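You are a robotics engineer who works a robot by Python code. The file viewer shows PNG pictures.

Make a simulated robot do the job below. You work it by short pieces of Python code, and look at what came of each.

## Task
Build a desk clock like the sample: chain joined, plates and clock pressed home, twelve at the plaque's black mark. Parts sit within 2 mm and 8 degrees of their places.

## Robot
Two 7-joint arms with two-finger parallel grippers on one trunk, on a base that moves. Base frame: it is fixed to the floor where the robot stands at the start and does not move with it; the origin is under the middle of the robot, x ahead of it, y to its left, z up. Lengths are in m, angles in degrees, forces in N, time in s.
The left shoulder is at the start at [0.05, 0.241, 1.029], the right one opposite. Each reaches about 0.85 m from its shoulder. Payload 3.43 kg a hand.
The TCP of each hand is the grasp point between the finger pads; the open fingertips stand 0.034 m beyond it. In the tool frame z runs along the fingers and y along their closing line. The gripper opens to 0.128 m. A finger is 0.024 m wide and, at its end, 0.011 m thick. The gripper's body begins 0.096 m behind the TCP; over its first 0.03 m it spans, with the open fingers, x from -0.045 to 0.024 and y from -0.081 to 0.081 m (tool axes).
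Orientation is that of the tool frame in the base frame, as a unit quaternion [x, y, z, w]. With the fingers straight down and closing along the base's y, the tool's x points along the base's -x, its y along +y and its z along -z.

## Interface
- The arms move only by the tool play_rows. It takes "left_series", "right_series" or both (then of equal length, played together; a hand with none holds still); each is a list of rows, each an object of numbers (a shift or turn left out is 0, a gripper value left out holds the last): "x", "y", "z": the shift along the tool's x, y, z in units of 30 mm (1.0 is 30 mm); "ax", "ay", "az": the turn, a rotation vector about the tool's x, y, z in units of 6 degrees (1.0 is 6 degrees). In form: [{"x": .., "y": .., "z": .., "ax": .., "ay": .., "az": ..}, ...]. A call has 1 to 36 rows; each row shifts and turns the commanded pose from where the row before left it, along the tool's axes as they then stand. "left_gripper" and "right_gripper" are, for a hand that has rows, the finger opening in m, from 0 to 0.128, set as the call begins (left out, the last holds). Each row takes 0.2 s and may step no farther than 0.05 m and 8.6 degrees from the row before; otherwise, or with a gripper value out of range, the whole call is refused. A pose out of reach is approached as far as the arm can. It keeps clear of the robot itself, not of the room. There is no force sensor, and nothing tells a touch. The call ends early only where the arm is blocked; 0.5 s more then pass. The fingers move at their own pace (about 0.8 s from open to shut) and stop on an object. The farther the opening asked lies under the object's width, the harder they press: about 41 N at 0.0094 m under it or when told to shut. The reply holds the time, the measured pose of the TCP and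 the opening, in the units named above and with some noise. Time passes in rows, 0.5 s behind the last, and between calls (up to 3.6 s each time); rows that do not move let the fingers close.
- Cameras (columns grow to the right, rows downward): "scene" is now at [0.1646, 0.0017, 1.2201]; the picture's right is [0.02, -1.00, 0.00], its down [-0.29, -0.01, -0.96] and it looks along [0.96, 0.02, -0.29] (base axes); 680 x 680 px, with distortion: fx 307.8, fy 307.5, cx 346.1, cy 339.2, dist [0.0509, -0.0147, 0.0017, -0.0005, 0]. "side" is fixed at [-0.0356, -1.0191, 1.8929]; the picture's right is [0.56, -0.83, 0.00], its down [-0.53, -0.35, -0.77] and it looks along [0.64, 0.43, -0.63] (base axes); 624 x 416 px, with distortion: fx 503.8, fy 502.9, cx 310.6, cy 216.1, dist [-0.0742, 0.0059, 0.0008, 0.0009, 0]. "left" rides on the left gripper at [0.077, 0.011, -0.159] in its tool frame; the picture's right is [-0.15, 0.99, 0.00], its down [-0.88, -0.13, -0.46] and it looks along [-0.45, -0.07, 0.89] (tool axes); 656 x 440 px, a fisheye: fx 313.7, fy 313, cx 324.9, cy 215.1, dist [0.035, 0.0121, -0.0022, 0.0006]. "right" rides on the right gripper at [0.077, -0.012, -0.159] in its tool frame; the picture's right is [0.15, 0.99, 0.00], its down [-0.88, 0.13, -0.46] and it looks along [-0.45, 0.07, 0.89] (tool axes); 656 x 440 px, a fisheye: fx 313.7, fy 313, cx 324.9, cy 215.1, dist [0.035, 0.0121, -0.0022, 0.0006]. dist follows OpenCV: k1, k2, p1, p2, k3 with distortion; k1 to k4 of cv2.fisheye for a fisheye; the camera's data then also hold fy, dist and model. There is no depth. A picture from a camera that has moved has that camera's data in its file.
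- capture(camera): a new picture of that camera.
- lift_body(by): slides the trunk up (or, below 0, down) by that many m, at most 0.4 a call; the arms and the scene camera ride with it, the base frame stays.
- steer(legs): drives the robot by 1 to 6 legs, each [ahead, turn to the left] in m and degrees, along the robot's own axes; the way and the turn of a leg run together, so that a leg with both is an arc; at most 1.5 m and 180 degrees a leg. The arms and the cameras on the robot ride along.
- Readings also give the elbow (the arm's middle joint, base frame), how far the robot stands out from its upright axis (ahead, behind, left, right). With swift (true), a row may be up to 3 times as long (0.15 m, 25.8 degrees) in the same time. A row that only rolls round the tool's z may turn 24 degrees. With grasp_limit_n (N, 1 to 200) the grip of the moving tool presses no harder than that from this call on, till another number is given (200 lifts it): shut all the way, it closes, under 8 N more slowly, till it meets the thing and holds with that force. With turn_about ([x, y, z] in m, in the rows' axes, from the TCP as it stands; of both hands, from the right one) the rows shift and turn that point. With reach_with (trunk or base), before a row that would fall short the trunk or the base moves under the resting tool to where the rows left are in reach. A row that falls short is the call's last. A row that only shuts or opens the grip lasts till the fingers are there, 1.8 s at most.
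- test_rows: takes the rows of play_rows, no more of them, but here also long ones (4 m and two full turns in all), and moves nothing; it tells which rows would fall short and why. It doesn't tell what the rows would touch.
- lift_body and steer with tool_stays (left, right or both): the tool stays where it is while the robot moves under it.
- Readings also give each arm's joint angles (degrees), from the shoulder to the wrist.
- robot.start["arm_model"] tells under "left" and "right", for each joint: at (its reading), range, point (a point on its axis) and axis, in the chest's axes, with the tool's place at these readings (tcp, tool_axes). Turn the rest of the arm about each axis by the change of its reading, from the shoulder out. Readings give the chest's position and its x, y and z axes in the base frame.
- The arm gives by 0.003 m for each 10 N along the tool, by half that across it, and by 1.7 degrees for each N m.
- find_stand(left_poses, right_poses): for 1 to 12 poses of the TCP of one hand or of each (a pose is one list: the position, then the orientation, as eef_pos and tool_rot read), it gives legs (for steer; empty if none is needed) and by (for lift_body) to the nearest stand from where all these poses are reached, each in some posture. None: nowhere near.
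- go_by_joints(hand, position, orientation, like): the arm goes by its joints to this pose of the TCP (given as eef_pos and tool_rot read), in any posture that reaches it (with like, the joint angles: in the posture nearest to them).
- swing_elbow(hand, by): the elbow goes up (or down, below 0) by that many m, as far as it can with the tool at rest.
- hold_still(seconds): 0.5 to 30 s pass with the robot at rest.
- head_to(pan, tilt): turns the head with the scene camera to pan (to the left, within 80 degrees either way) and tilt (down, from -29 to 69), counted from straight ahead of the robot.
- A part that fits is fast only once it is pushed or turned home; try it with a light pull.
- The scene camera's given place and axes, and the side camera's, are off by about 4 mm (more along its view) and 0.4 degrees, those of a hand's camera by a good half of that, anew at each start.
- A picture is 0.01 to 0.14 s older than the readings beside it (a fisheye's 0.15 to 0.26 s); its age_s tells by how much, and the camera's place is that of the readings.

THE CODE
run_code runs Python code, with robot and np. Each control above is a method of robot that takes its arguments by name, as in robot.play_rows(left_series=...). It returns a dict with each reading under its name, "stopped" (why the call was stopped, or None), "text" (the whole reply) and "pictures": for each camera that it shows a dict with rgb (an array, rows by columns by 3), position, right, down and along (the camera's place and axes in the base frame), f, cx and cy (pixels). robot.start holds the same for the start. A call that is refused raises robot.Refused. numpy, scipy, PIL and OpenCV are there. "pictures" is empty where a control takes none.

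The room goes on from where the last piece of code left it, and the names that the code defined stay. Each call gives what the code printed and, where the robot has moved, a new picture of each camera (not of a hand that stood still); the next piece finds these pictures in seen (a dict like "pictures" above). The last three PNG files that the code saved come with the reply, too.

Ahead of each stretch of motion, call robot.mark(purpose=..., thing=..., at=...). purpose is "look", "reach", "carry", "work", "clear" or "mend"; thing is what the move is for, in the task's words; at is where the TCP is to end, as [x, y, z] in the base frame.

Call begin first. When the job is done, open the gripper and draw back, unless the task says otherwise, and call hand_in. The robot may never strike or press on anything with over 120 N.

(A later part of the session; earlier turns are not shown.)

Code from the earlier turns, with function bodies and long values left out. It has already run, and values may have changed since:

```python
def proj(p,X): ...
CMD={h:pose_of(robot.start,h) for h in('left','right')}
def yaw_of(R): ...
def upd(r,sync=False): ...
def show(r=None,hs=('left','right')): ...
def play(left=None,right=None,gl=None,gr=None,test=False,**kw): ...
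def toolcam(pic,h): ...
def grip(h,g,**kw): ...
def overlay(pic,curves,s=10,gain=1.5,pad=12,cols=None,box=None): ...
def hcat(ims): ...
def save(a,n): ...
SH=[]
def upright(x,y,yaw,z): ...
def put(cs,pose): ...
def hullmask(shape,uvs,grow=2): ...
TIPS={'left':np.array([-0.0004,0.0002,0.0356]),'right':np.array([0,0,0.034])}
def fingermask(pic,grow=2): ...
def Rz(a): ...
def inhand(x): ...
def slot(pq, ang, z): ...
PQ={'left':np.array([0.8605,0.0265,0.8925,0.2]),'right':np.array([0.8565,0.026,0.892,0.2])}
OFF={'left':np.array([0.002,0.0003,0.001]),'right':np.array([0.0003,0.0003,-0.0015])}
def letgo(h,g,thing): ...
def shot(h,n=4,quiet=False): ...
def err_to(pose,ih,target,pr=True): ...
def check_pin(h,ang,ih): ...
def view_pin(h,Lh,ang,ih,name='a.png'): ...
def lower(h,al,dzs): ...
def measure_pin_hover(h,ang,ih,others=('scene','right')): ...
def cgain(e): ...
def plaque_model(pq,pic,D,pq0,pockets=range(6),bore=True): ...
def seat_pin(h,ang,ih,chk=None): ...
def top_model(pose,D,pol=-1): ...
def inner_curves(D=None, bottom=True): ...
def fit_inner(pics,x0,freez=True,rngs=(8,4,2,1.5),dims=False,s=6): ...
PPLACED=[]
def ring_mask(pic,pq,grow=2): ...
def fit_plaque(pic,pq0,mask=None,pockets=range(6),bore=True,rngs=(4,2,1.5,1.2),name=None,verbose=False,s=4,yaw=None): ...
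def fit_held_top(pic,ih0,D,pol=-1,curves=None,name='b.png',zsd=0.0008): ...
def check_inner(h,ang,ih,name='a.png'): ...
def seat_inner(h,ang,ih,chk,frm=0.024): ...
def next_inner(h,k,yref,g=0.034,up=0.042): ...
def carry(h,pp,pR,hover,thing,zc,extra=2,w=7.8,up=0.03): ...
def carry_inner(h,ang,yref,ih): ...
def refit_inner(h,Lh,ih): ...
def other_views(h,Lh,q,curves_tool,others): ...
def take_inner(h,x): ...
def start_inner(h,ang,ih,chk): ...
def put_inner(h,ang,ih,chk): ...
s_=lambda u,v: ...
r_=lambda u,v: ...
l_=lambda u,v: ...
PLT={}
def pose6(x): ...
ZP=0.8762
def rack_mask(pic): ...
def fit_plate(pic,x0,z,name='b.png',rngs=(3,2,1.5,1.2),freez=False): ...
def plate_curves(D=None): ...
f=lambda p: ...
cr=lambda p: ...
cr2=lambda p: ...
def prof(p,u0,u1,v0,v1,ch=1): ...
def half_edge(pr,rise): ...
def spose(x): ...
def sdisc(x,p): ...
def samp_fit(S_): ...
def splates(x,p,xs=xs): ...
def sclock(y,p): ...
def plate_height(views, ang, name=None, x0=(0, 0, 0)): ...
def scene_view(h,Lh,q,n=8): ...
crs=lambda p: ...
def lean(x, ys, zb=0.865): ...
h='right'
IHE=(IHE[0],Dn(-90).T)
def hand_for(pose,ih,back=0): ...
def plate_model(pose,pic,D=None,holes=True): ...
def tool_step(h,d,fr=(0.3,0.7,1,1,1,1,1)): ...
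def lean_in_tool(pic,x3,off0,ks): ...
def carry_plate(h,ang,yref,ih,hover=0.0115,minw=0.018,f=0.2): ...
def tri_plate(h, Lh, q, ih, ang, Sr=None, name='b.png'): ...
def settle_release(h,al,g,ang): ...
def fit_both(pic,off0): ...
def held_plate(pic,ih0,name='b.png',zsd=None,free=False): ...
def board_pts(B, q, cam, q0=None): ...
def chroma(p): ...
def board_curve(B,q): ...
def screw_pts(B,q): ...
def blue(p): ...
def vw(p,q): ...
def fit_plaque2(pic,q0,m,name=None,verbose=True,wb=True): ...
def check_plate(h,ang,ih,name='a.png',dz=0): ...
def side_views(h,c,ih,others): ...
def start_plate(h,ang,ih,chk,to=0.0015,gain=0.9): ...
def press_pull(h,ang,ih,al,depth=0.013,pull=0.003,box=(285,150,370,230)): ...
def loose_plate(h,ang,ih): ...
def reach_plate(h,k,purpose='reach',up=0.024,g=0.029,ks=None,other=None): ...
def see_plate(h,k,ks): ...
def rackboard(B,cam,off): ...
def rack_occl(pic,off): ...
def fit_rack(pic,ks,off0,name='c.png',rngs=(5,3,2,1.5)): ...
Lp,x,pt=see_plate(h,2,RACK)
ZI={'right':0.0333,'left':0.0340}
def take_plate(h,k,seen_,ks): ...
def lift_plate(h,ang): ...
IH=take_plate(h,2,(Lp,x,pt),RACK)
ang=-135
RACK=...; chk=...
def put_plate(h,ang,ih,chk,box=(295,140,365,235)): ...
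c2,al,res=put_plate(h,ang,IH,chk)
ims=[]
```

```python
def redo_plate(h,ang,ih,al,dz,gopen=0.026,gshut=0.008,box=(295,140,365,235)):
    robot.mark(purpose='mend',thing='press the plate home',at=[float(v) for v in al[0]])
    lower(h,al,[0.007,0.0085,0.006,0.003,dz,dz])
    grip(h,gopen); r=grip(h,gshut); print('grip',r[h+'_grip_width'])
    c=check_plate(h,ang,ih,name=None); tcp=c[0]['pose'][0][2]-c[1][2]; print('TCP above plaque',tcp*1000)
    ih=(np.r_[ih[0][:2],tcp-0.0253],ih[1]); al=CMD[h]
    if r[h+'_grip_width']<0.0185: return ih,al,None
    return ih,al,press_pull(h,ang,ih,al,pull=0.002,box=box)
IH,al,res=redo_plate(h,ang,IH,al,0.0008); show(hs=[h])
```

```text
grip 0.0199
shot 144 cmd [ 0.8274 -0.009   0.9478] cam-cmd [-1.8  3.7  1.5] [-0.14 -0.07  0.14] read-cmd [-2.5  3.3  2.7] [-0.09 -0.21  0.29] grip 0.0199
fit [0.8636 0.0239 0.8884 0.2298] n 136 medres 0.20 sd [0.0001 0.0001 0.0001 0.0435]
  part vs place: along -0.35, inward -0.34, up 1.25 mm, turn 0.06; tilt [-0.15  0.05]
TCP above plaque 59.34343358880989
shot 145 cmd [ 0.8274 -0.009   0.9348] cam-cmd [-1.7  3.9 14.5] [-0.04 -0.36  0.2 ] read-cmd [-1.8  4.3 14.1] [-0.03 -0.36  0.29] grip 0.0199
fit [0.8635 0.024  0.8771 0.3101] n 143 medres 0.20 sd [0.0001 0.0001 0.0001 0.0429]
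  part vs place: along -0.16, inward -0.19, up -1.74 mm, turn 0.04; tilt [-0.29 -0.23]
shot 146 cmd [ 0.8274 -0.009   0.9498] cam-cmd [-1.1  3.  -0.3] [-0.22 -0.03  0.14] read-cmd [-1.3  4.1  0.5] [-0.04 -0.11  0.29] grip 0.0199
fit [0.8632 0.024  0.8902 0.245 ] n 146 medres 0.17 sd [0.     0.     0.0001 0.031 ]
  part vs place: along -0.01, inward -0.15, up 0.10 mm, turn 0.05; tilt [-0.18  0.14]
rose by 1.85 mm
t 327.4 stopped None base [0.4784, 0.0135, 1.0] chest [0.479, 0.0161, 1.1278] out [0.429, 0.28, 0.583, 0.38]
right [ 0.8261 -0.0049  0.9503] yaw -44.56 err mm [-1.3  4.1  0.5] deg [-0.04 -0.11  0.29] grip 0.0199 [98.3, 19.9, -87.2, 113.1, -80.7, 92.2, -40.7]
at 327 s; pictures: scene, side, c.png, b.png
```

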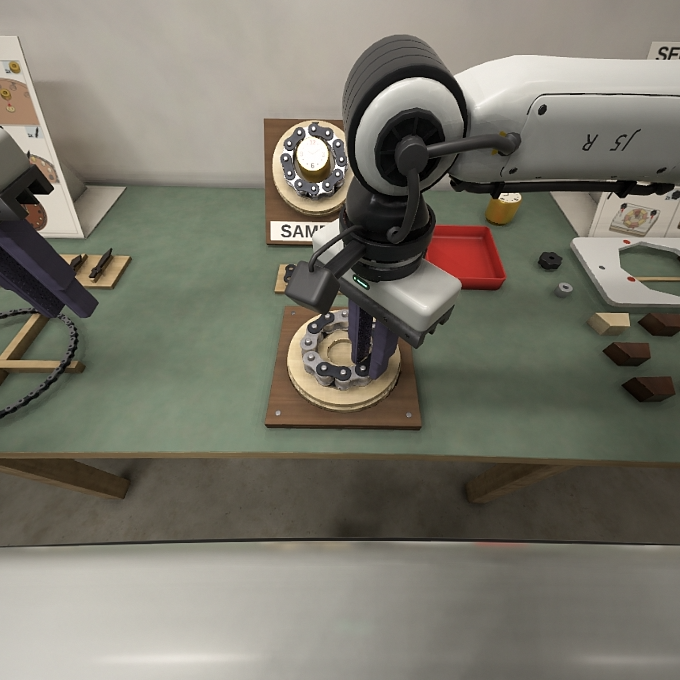

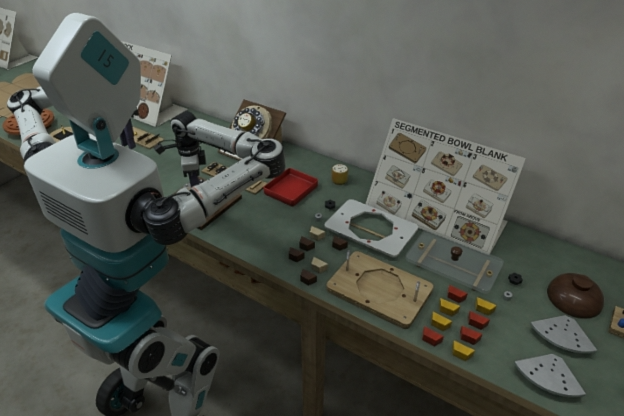

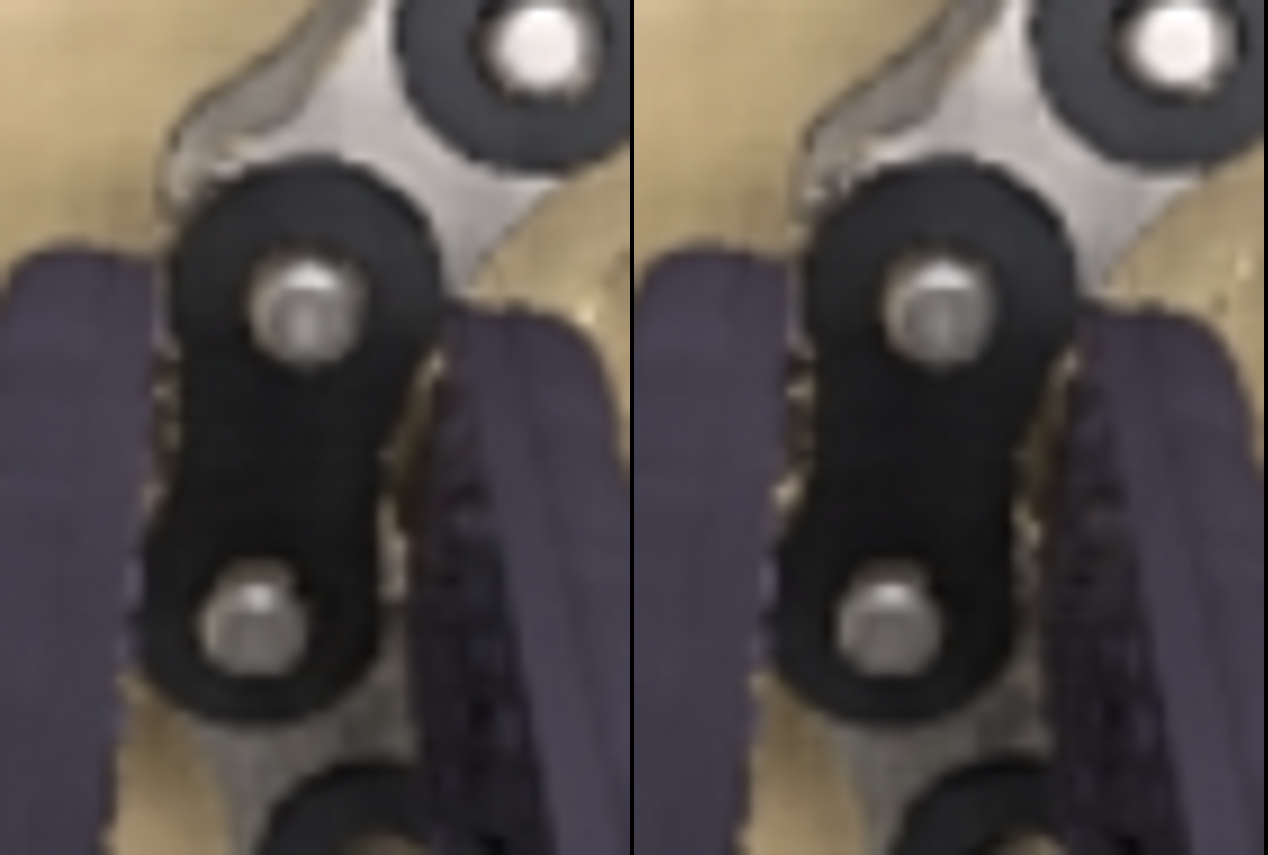

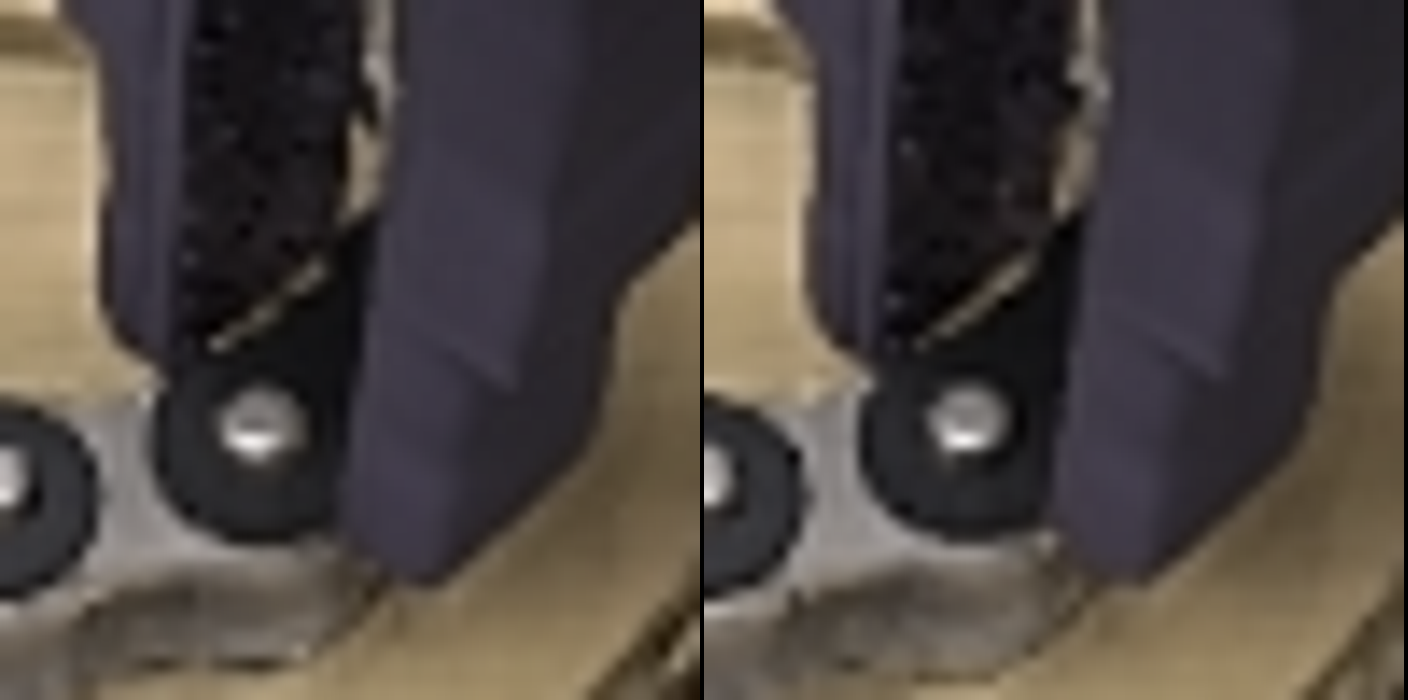

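```python
def settle_release(h,al,g,ang,dz=-0.002):
    robot.mark(purpose='work',thing='plate',at=[float(v) for v in al[0]+[0,0,dz]])
    lower(h,al,[0.0,dz,dz]); letgo(h,g,'plate'); PPLACED.append(ang)
settle_release(h,al,0.029,ang)
OFF[h]=np.array([0.0015,-0.004,0.0]); ZI['right']=0.0336
seen_=reach_plate(h,1,ks=RACK); show(hs=[h])
```

```text
shot 147 cmd [1.0374 0.0828 0.9171] cam-cmd [-1.4  4.9  2.5] [-0.27 -0.01 -0.13] read-cmd [-1.7  3.8  1.8] [-0.11  0.   -0.11] grip 0.0288
fit [ 0.0021 -0.003  -0.0024] n 181 medres 0.13 sd [0.0001 0.     0.0001]
fit [1.038  0.0848 0.1307] n 94 medres 0.10 sd [0.     0.     0.0911]
plate in tool [-0.5992  2.2192 43.2523] yaw err 0.2625357825693623
t 332.2 stopped None base [0.4784, 0.0135, 1.0] chest [0.4788, 0.0161, 1.1278] out [0.607, 0.28, 0.583, 0.302]
right [1.0357 0.0866 0.9189] yaw -0.11 err mm [-1.7  3.8  1.8] deg [-0.11  0.   -0.11] grip 0.0288 [93.0, -12.6, -89.6, 36.7, -88.1, 92.3, -129.6]
at 332 s; pictures: scene, right, side, c.png, b.png
```

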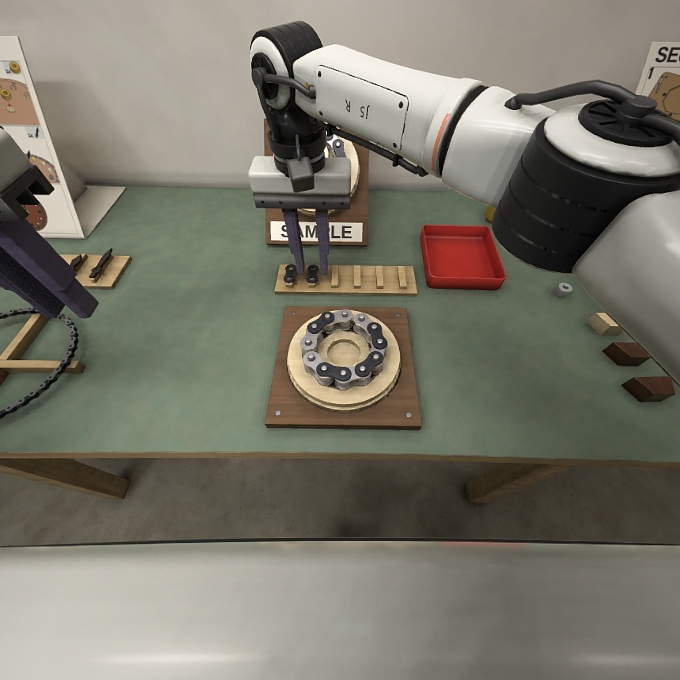

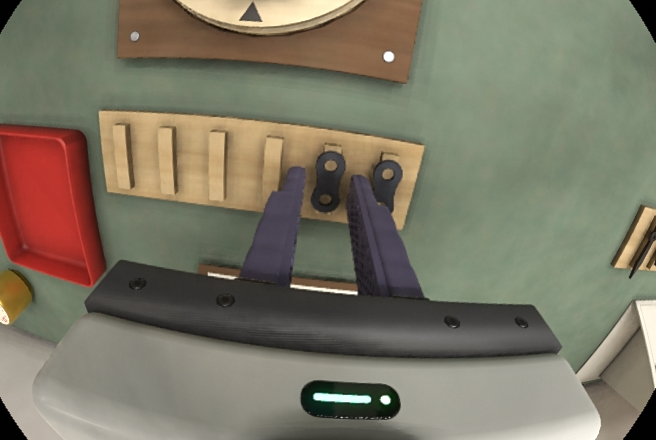

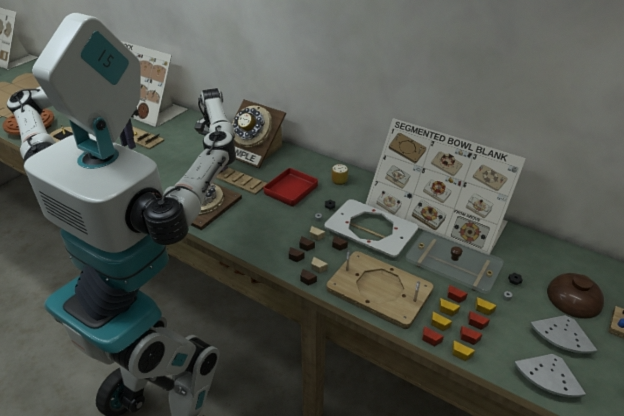

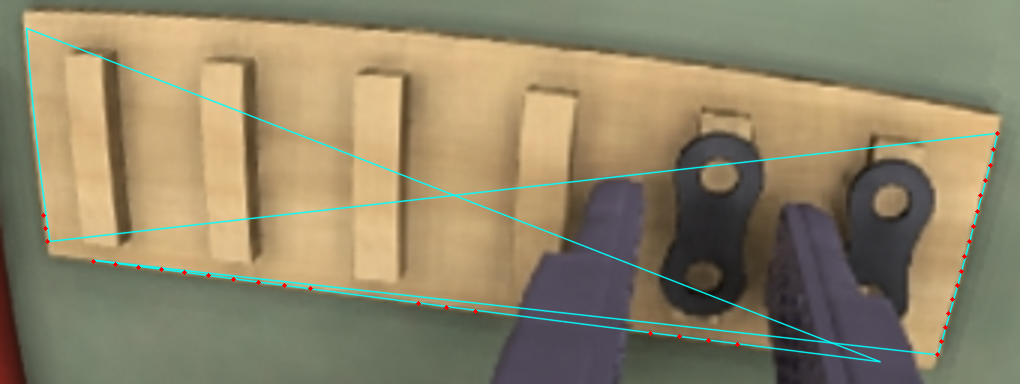

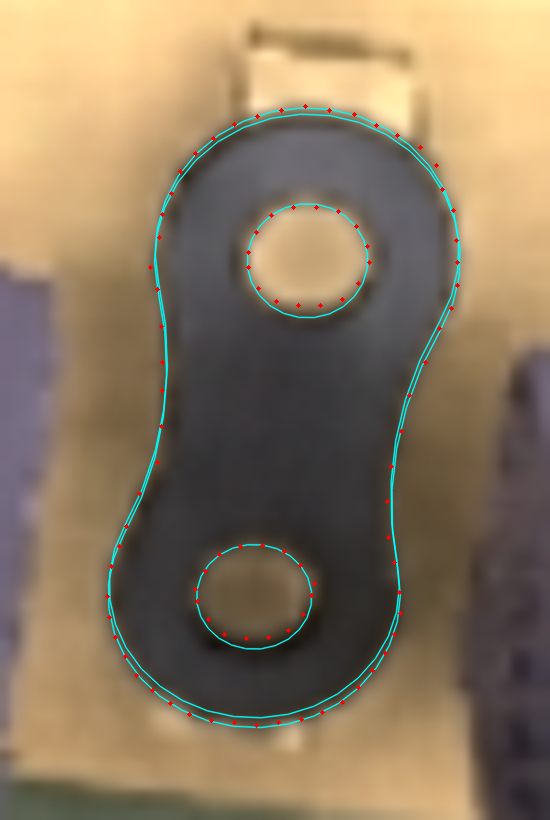

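```python
def take_plate(h,k,seen_,ks,tol=0.0004):
    Lp,x,pt=seen_; want=np.array([TIPS[h][0],TIPS[h][1]+0.0001,ZI[h]]); d=(pt-want)*[.8,.8,1]; p,R=CMD[h]; R2=Rz(x[2]-yaw_of(Lp['pose'][1]))@R
    robot.mark(purpose='reach',thing='plate',at=[float(v) for v in p+R@d])
    play(**{h:[(p+R@(d*f),R2) for f in ([.9,.9,.2],[1,1,.65],1,1,1,1,1)]})
    La,x,pt=see_plate(h,k,ks); e=pt[2]-ZI[h]
    if abs(e)>tol:
        print('depth off by',e); tool_step(h,[0,0,0.7*e],fr=(1,1,1,1)); La,x,pt=see_plate(h,k,ks)
        if abs(pt[2]-ZI[h])>0.0007: print('still off'); return None
    grip(h,0.008); upd(robot.hold_still(seconds=0.5)); Lb=shot(h)
    o2=fit_rack(Lb,ks,OFF[h],name=None,rngs=(3,2,1.5,1.2)); pt=Lb['pose'][1].T@(np.r_[x[:2],ZP+o2[2]]-Lb['pose'][0])
    ih=held_plate(Lb,inhand(list(pt)+[0])); print('grip',Lb['grip'],'plate in tool',ih[0]*1000); return ih
IH=take_plate(h,1,seen_,RACK)
ang=105; PQ[h]=np.array([0.863,0.0242,0.8892,0.25]); chk=None
if IH is not None and 0.0328<IH[0][2]<0.0343 and lift_plate(h,ang):
    chk=carry_plate(h,ang,15,IH,hover=0.0105,f=0.15); RACK=[0]; show(hs=[h])
```

```text
shot 148 cmd [1.0379 0.0837 0.9075] cam-cmd [-2.2  5.1  1.9] [-0.24  0.08 -0.28] read-cmd [-1.6  6.4  2.9] [-0.11 -0.   -0.38] grip 0.0288
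fit [ 0.0022 -0.0043 -0.0016] n 178 medres 0.17 sd [0.0001 0.     0.0001]
fit [ 1.0381  0.0837 -0.0965] n 93 medres 0.14 sd [0.     0.     0.1391]
plate in tool [-0.2841  0.0921 32.8781] yaw err -0.08323069368489318
depth off by -0.0007219164805672765
shot 149 cmd [1.0379 0.0837 0.908 ] cam-cmd [-2.1  5.   1.4] [-0.24  0.08 -0.29] read-cmd [-1.6  6.3  2.4] [-0.11 -0.   -0.38] grip 0.0288
fit [ 0.0022 -0.0041 -0.0015] n 178 medres 0.18 sd [0.0001 0.     0.0002]
fit [1.0381 0.0838 0.1877] n 94 medres 0.16 sd [0.     0.     0.1722]
plate in tool [-0.3217  0.242  33.2284] yaw err 0.213351763400226
shot 150 cmd [1.0379 0.0837 0.908 ] cam-cmd [-0.4  5.9  1. ] [-0.27  0.02  0.21] read-cmd [-1.6  6.4  2.3] [-0.11 -0.11  0.2 ] grip 0.0199
fit [ 0.0028 -0.0035 -0.0034] n 143 medres 0.26 sd [0.0001 0.0001 0.0004]
fit [-0.001   0.0012] n 61 medres 0.28 sd [0.0001 0.0001]
grip 0.0199 plate in tool [-0.9947  1.2143 35.1734]
at 336 s; pictures: scene, right, side, c.png, b.png
```

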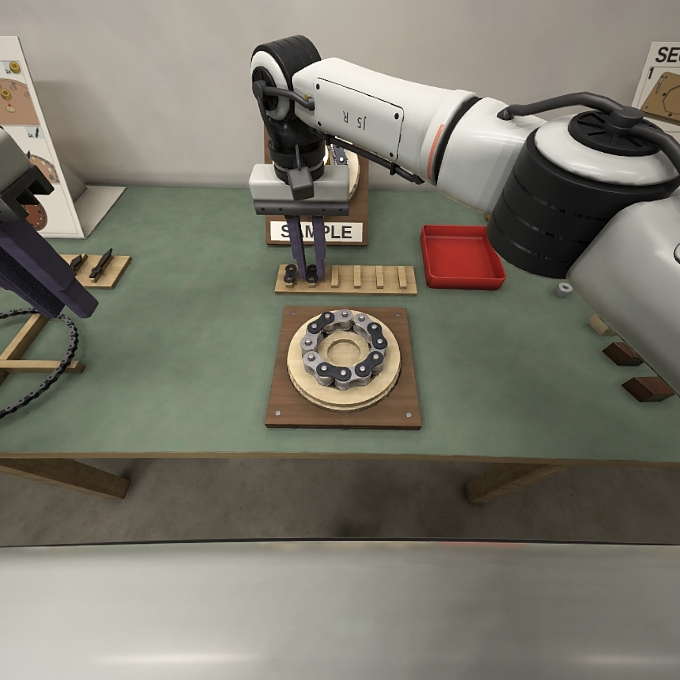

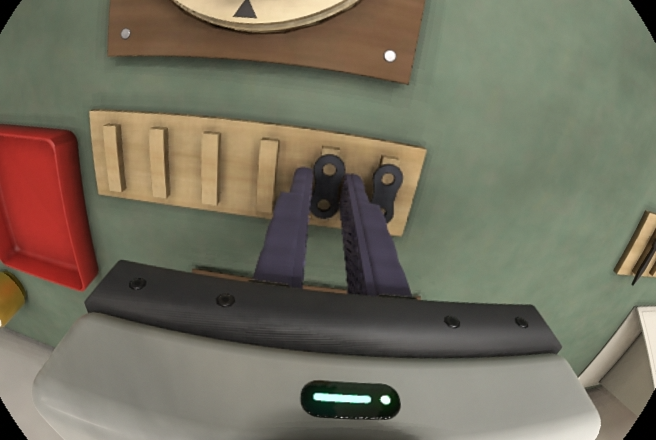

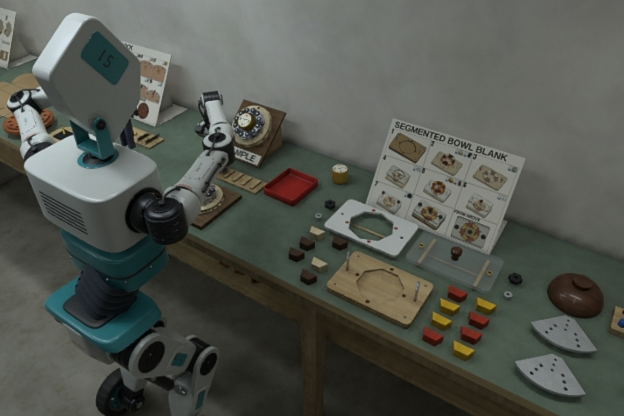

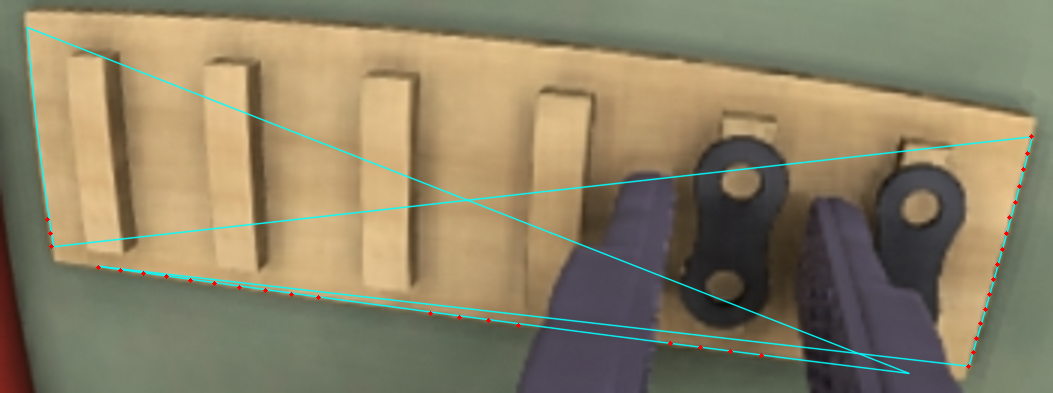

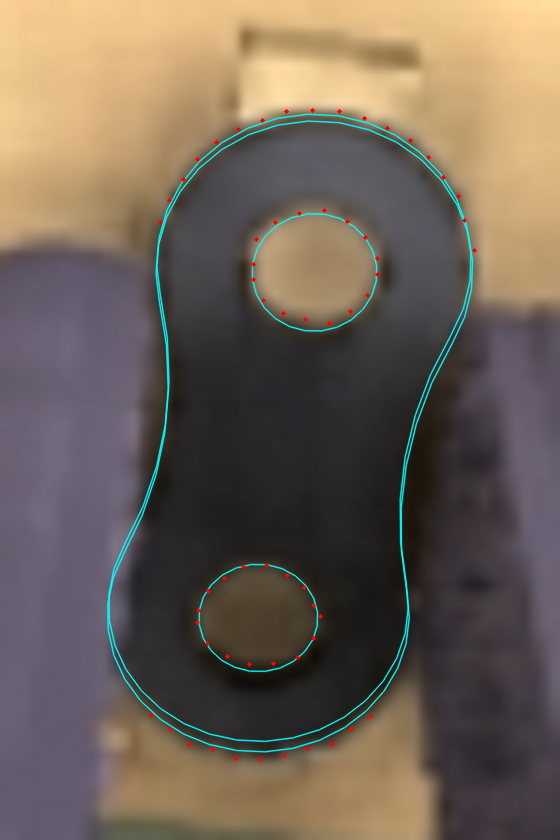

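```python
def rack_occl(pic,off):
    uv=[proj(pic,np.vstack(put(plate_curves(),upright(PLT[k][0]+off[0],PLT[k][1]+off[1],0,ZP+off[2])))) for k in RACK]
    m=hullmask(pic['rgb'].shape[:2],uv,3); return m|fingermask(pic,4) if 'h' in pic else m
for si in (149,150):
    Lb=SH[si]; o2=fit_rack(Lb,[0],OFF[h],name='c.png',rngs=(3,2,1.5,1.2)); pt=Lb['pose'][1].T@(np.r_[PLT[1][:2]+o2[:2],ZP+o2[2]]-Lb['pose'][0]); print(pt*1000)
IH=held_plate(Lb,inhand(list(pt)+[0])); print(IH[0]*1000)
if 0.0326<IH[0][2]<0.0343 and lift_plate(h,ang):
    chk=carry_plate(h,ang,15,IH,hover=0.0105,f=0.15); RACK=[0]; show(hs=[h])
```

```text
fit [ 0.0021 -0.0044 -0.001 ] n 101 medres 0.17 sd [0.0001 0.     0.0001]
[-0.149  -0.0841 32.728 ]
fit [ 0.002  -0.0044 -0.0008] n 108 medres 0.13 sd [0.     0.     0.0001]
[-0.103  -0.1054 32.6187]
fit [-0.0001  0.0011] n 61 medres 0.12 sd [0. 0.]
[-0.0861  1.066  32.6187]
grip 0.0199
shot 151 cmd [0.8507 0.0689 0.9577] cam-cmd [-2.6  5.   2.2] [-0.09 -0.22 -0.17] read-cmd [-0.7  3.7  2.3] [ 0.02 -0.11 -0.08] grip 0.02
fit [0.8628 0.0245 0.889  0.2307] n 174 medres 0.17 sd [0.     0.     0.0001 0.0261]
  part vs place: along -0.18, inward 0.40, up 10.73 mm, turn -0.15; tilt [ 0.19 -0.15]
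t 339.7 stopped None base [0.4784, 0.0135, 1.0] chest [0.4791, 0.016, 1.1315] out [0.429, 0.28, 0.583, 0.303]
right [0.85   0.0726 0.96  ] yaw 15.17 err mm [-0.7  3.7  2.3] deg [ 0.02 -0.11 -0.08] grip 0.02 [96.9, 5.3, -85.3, 96.1, -82.7, 94.5, -102.6]
at 340 s; pictures: scene, right, side, b.png, a.png, c.png
```

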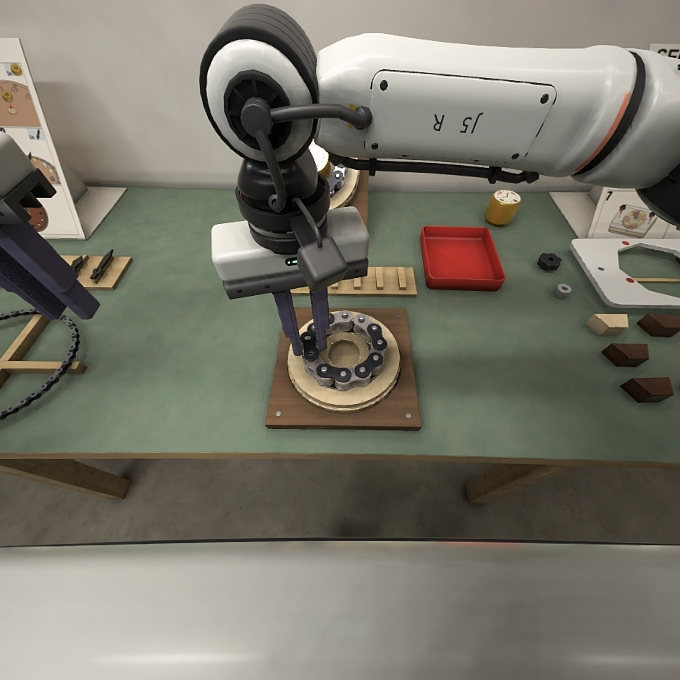

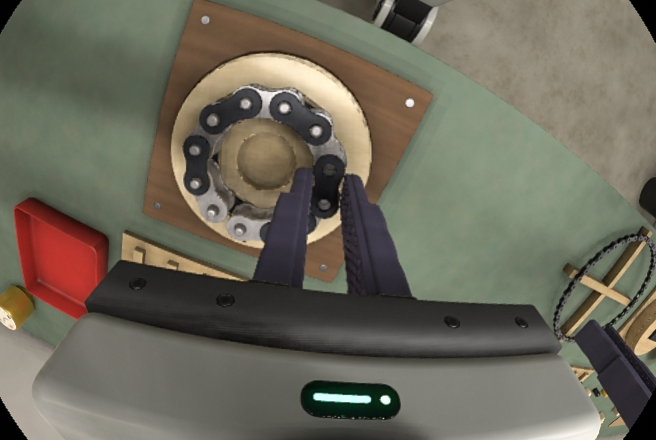

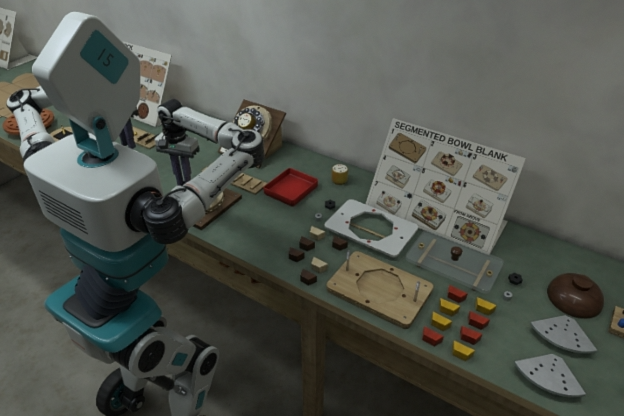

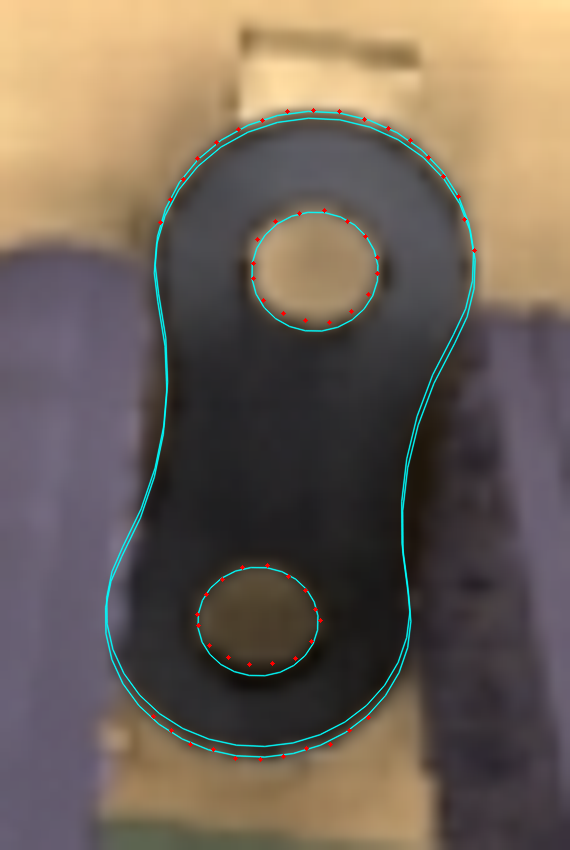

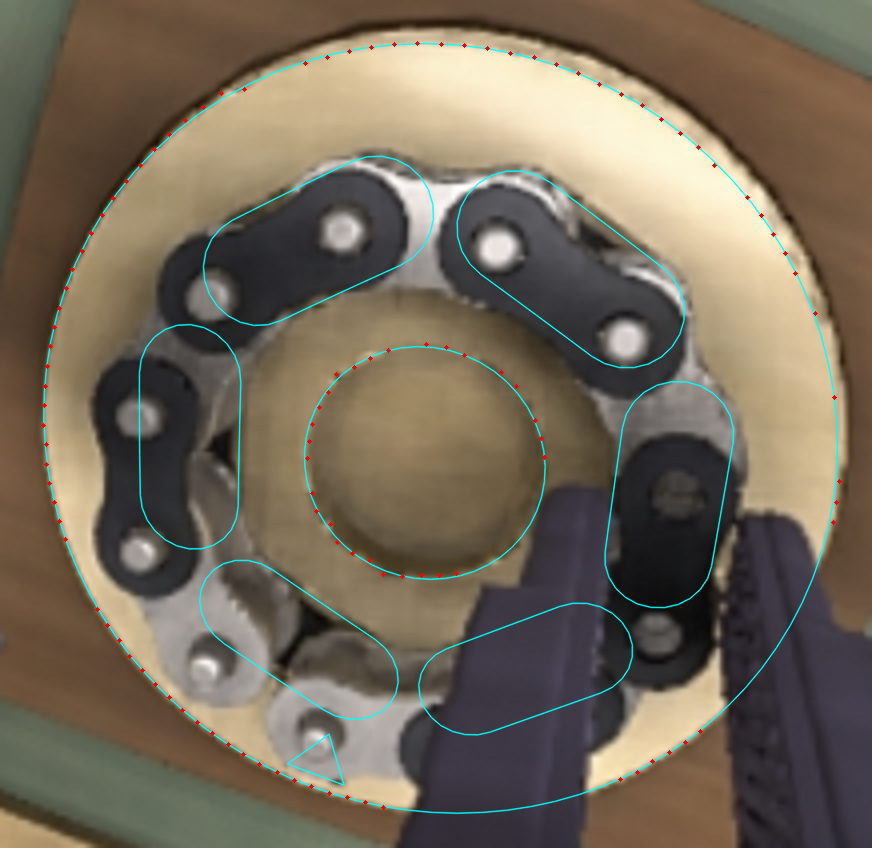

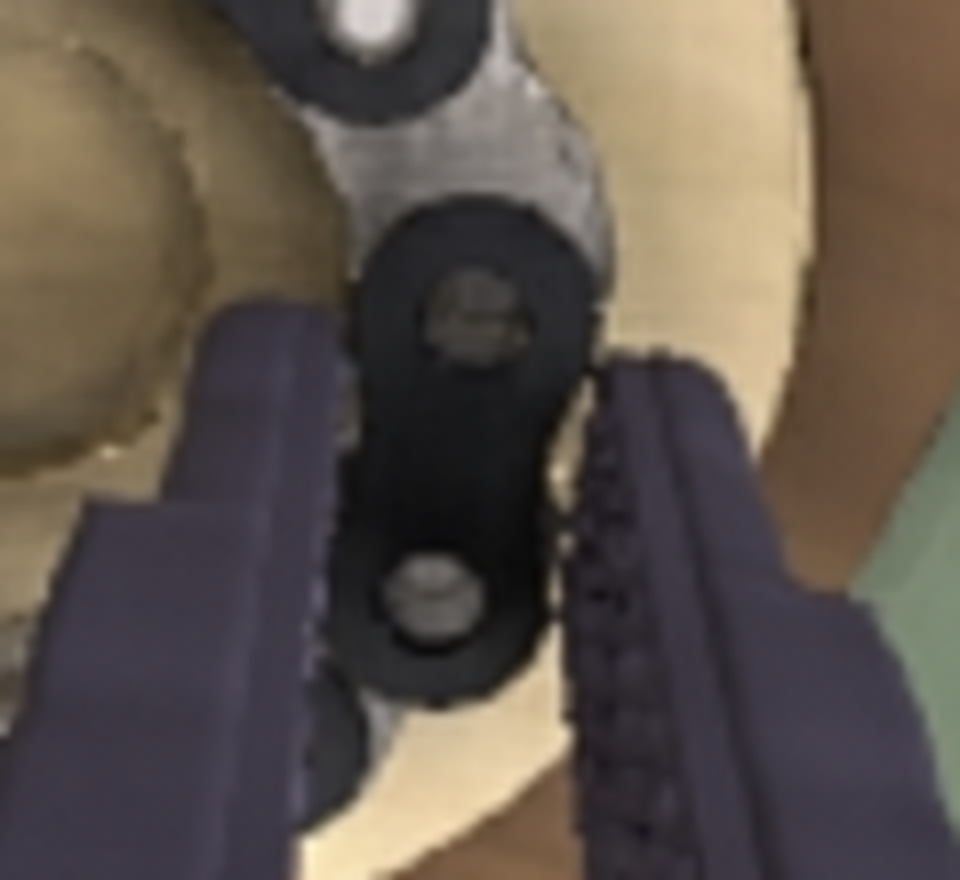

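```python
for si in (139,140,141,142,143,144,145,146):
    ih_=held_plate(SH[si],inhand([-0.002,0.0011,0.0327,0]),name=None)
print()
for si in (126,127,129,130,131,132,133,134,135):
    ih_=held_plate(SH[si],(np.array([-0.0039,0.001,0.0318]),IHE[1]),name=None)
np.set_printoptions(precision=4,suppress=True)
for si in (141,142,143,144,145,146):
    p=SH[si]; lin=dict(f32=(p['f32']/255)**2.2)
    print(si,'plate near end %.2f'%(151+half_edge(prof(lin,327,333,151,163),False)),'far end %.2f'%(215+half_edge(prof(lin,321,327,215,224),True)))
```

```text
fit [-0.0021  0.0011] n 60 medres 0.19 sd [0.0001 0.0001]
fit [-0.0021  0.0011] n 50 medres 0.20 sd [0.0001 0.0001]
fit [-0.002  0.001] n 44 medres 0.27 sd [0.0001 0.0001]
fit [-0.002   0.0011] n 46 medres 0.22 sd [0.0001 0.0001]
fit [-0.0023  0.0013] n 57 medres 0.26 sd [0.0001 0.0001]
fit [-0.0021  0.001 ] n 43 medres 0.29 sd [0.0001 0.0001]
fit [-0.0021  0.0011] n 41 medres 0.27 sd [0.0001 0.0001]
fit [-0.0021  0.001 ] n 40 medres 0.21 sd [0.0001 0.0001]

fit [-0.004   0.0011] n 66 medres 0.21 sd [0.0001 0.0001]
fit [-0.0041  0.0012] n 71 medres 0.26 sd [0.0001 0.0001]
fit [-0.0045  0.001 ] n 66 medres 0.51 sd [0.0002 0.0003]
fit [-0.0041  0.0014] n 49 medres 0.38 sd [0.0001 0.0002]
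fit [-0.0042  0.0012] n 73 medres 0.36 sd [0.0001 0.0002]
fit [-0.0039  0.001 ] n 72 medres 0.44 sd [0.0002 0.0002]
fit [-0.004   0.0011] n 55 medres 0.37 sd [0.0001 0.0002]
fit [-0.004   0.0012] n 55 medres 0.34 sd [0.0001 0.0002]
fit [-0.004   0.0012] n 53 medres 0.35 sd [0.0001 0.0002]
141 plate near end 156.16 far end 220.84
142 plate near end 156.19 far end 220.88
143 plate near end 156.23 far end 220.97
144 plate near end 156.43 far end 220.68
145 plate near end 156.49 far end 220.82
146 plate near end 156.48 far end 220.97
at 340 s; pictures: none, as the robot has not moved
```

```python
c2,al,res=put_plate(h,ang,IH,chk); show(hs=[h])
if res: print('TCP at press',(res[0][0]['pose'][0][2]-res[0][1][2])*1000)
```

```text
shot 152 cmd [0.8505 0.0692 0.9485] cam-cmd [-1.9  4.3  1.5] [-0.1  -0.18 -0.34] read-cmd [-1.5  3.7  2.4] [ 0.02 -0.11 -0.23] grip 0.02
fit [0.8629 0.0241 0.8889 0.2248] n 175 medres 0.17 sd [0.     0.     0.0001 0.0289]
  part vs place: along -0.04, inward -0.36, up 1.58 mm, turn -0.16; tilt [ 0.15 -0.15]
shot 153 cmd [0.8505 0.0692 0.9339] cam-cmd [-0.1  4.8 13.1] [ 0.13 -0.38 -0.18] read-cmd [-1.9  4.4 14.4] [ 0.14 -0.21 -0.34] grip 0.0197
fit [0.863  0.0242 0.8766 0.3017] n 174 medres 0.17 sd [0.     0.     0.0001 0.0256]
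  part vs place: along -0.06, inward -0.37, up -0.66 mm, turn -0.08; tilt [0.4  0.03]
shot 154 cmd [0.8505 0.0692 0.9493] cam-cmd [-1.1  6.   2.4] [-0.02 -0.22  0.17] read-cmd [-2.9  4.8  0.2] [ 0.   -0.    0.23] grip 0.0197
fit [0.8629 0.0242 0.8897 0.215 ] n 173 medres 0.17 sd [0.     0.     0.0001 0.0258]
  part vs place: along -0.03, inward -0.32, up 1.60 mm, turn 0.36; tilt [ 0.21 -0.07]
rose by 2.26 mm
t 344.4 stopped None base [0.4784, 0.0135, 1.0] chest [0.4784, 0.0162, 1.1304] out [0.429, 0.28, 0.583, 0.303]
right [0.8476 0.074  0.9495] yaw 15.63 err mm [-2.9  4.8  0.2] deg [ 0.   -0.    0.23] grip 0.0197 [96.0, 5.3, -86.0, 96.4, -83.6, 93.8, -103.0]
TCP at press 57.3593565597349
at 344 s; pictures: scene, right, side, a.png, c.png, b.png
```

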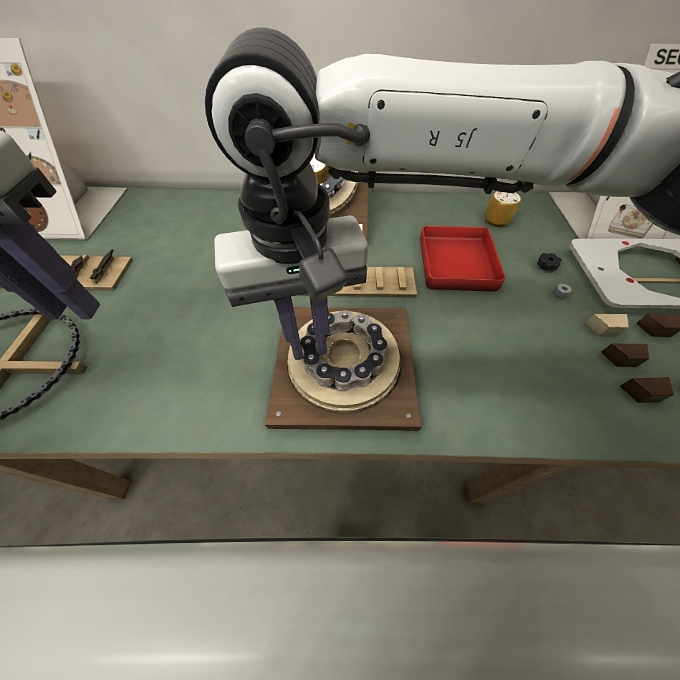

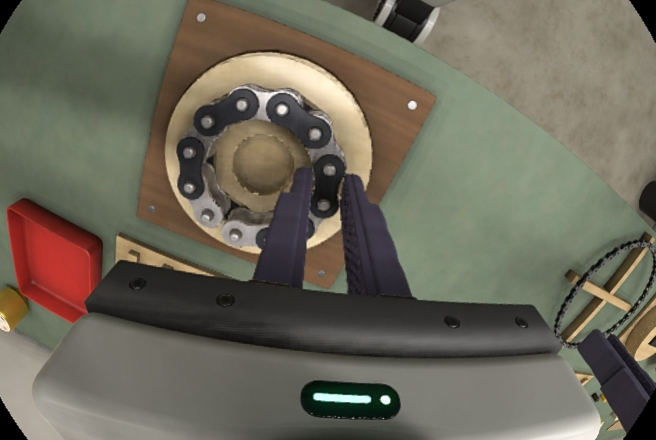

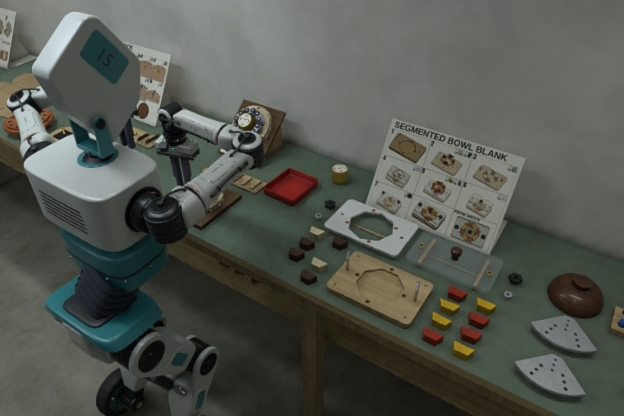

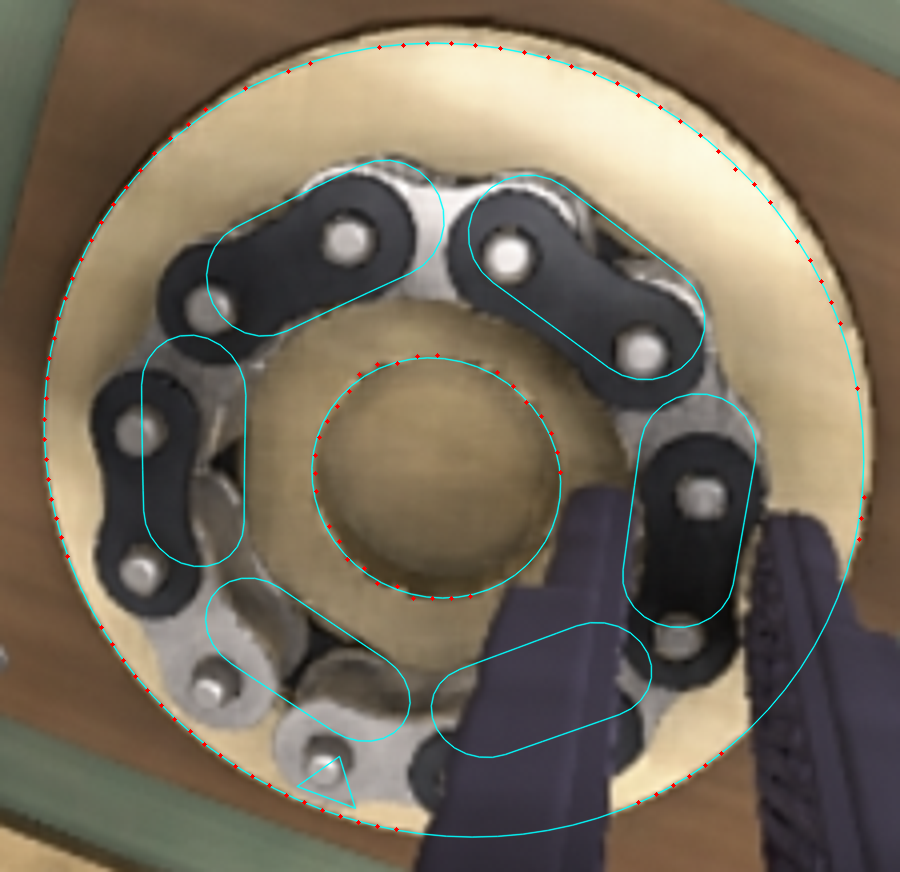

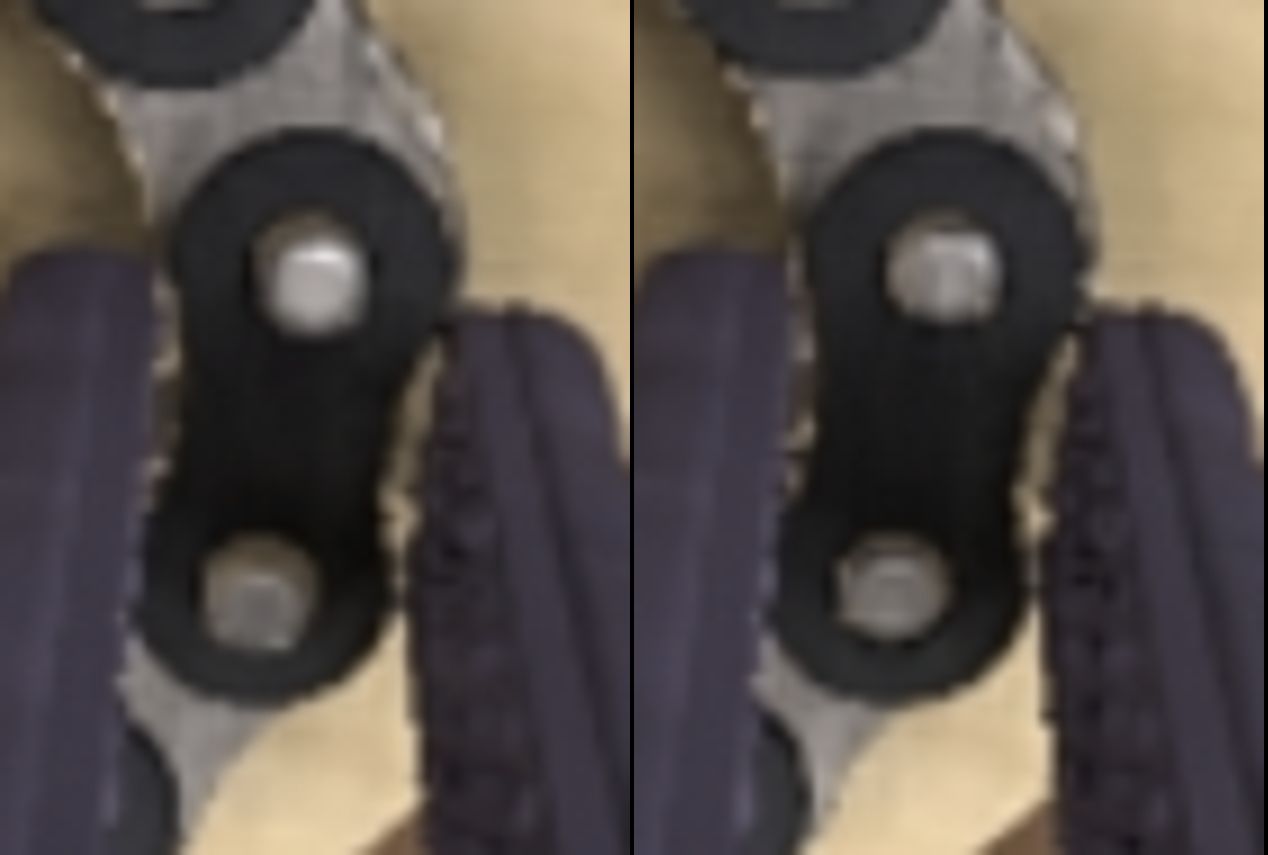

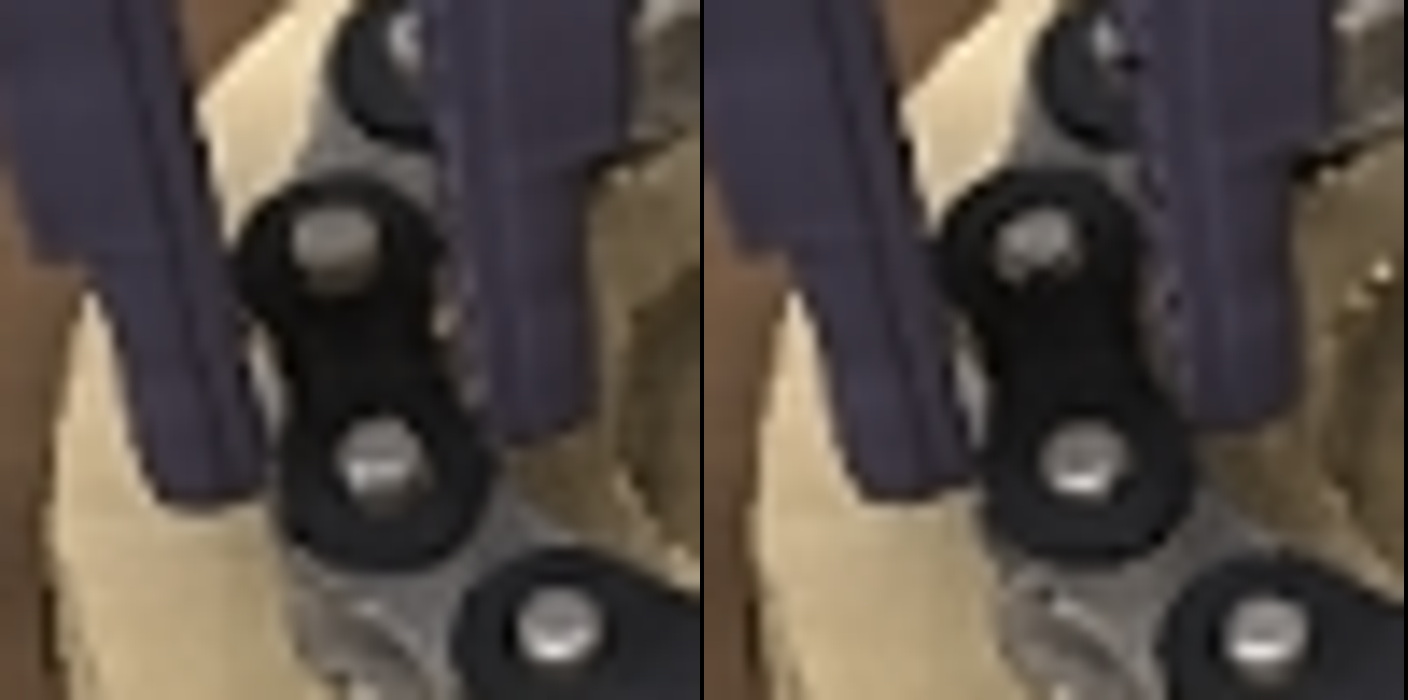

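```python
IH,al,res=redo_plate(h,ang,IH,al,0.0009); show(hs=[h])
if res: print('TCP at press',(res[0][0]['pose'][0][2]-res[0][1][2])*1000)
```

```text
grip 0.0202
shot 155 cmd [0.8505 0.0692 0.9478] cam-cmd [-1.6  5.2  2.5] [-0.13 -0.15  0.28] read-cmd [-2.6  4.9  0.9] [ 0.   -0.    0.23] grip 0.0202
fit [0.8629 0.0244 0.8891 0.3297] n 174 medres 0.19 sd [0.     0.0001 0.0001 0.0323]
  part vs place: along -0.01, inward 0.01, up 0.66 mm, turn 0.35; tilt [ 0.11 -0.16]
TCP above plaque 58.67896124857974
shot 156 cmd [0.8505 0.0692 0.9348] cam-cmd [-1.5  5.3 12.9] [ 0.03 -0.33  0.24] read-cmd [-2.7  5.8 12.3] [ 0.16 -0.33  0.23] grip 0.0202
fit [0.8629 0.0244 0.8776 0.3385] n 171 medres 0.18 sd [0.     0.     0.0001 0.0283]
  part vs place: along -0.10, inward -0.09, up -1.52 mm, turn 0.31; tilt [ 0.32 -0.06]
shot 157 cmd [0.8505 0.0692 0.9498] cam-cmd [-0.8  4.3  1.3] [-0.15 -0.2   0.14] read-cmd [-1.6  5.   0.8] [ 0.02 -0.11  0.23] grip 0.0202
fit [0.8628 0.0244 0.89   0.1926] n 166 medres 0.19 sd [0.0001 0.0001 0.0001 0.0279]
  part vs place: along -0.02, inward 0.01, up 1.01 mm, turn 0.35; tilt [ 0.15 -0.19]
rose by 2.53 mm
t 350.1 stopped None base [0.4784, 0.0135, 1.0] chest [0.4788, 0.0174, 1.1302] out [0.429, 0.28, 0.583, 0.303]
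right [0.8489 0.0742 0.9506] yaw 15.63 err mm [-1.6  5.   0.8] deg [ 0.02 -0.11  0.23] grip 0.0202 [96.0, 5.4, -85.9, 96.5, -83.7, 93.8, -103.0]
TCP at press 57.25489175877429
at 350 s; pictures: scene, side, c.png, b.png
```

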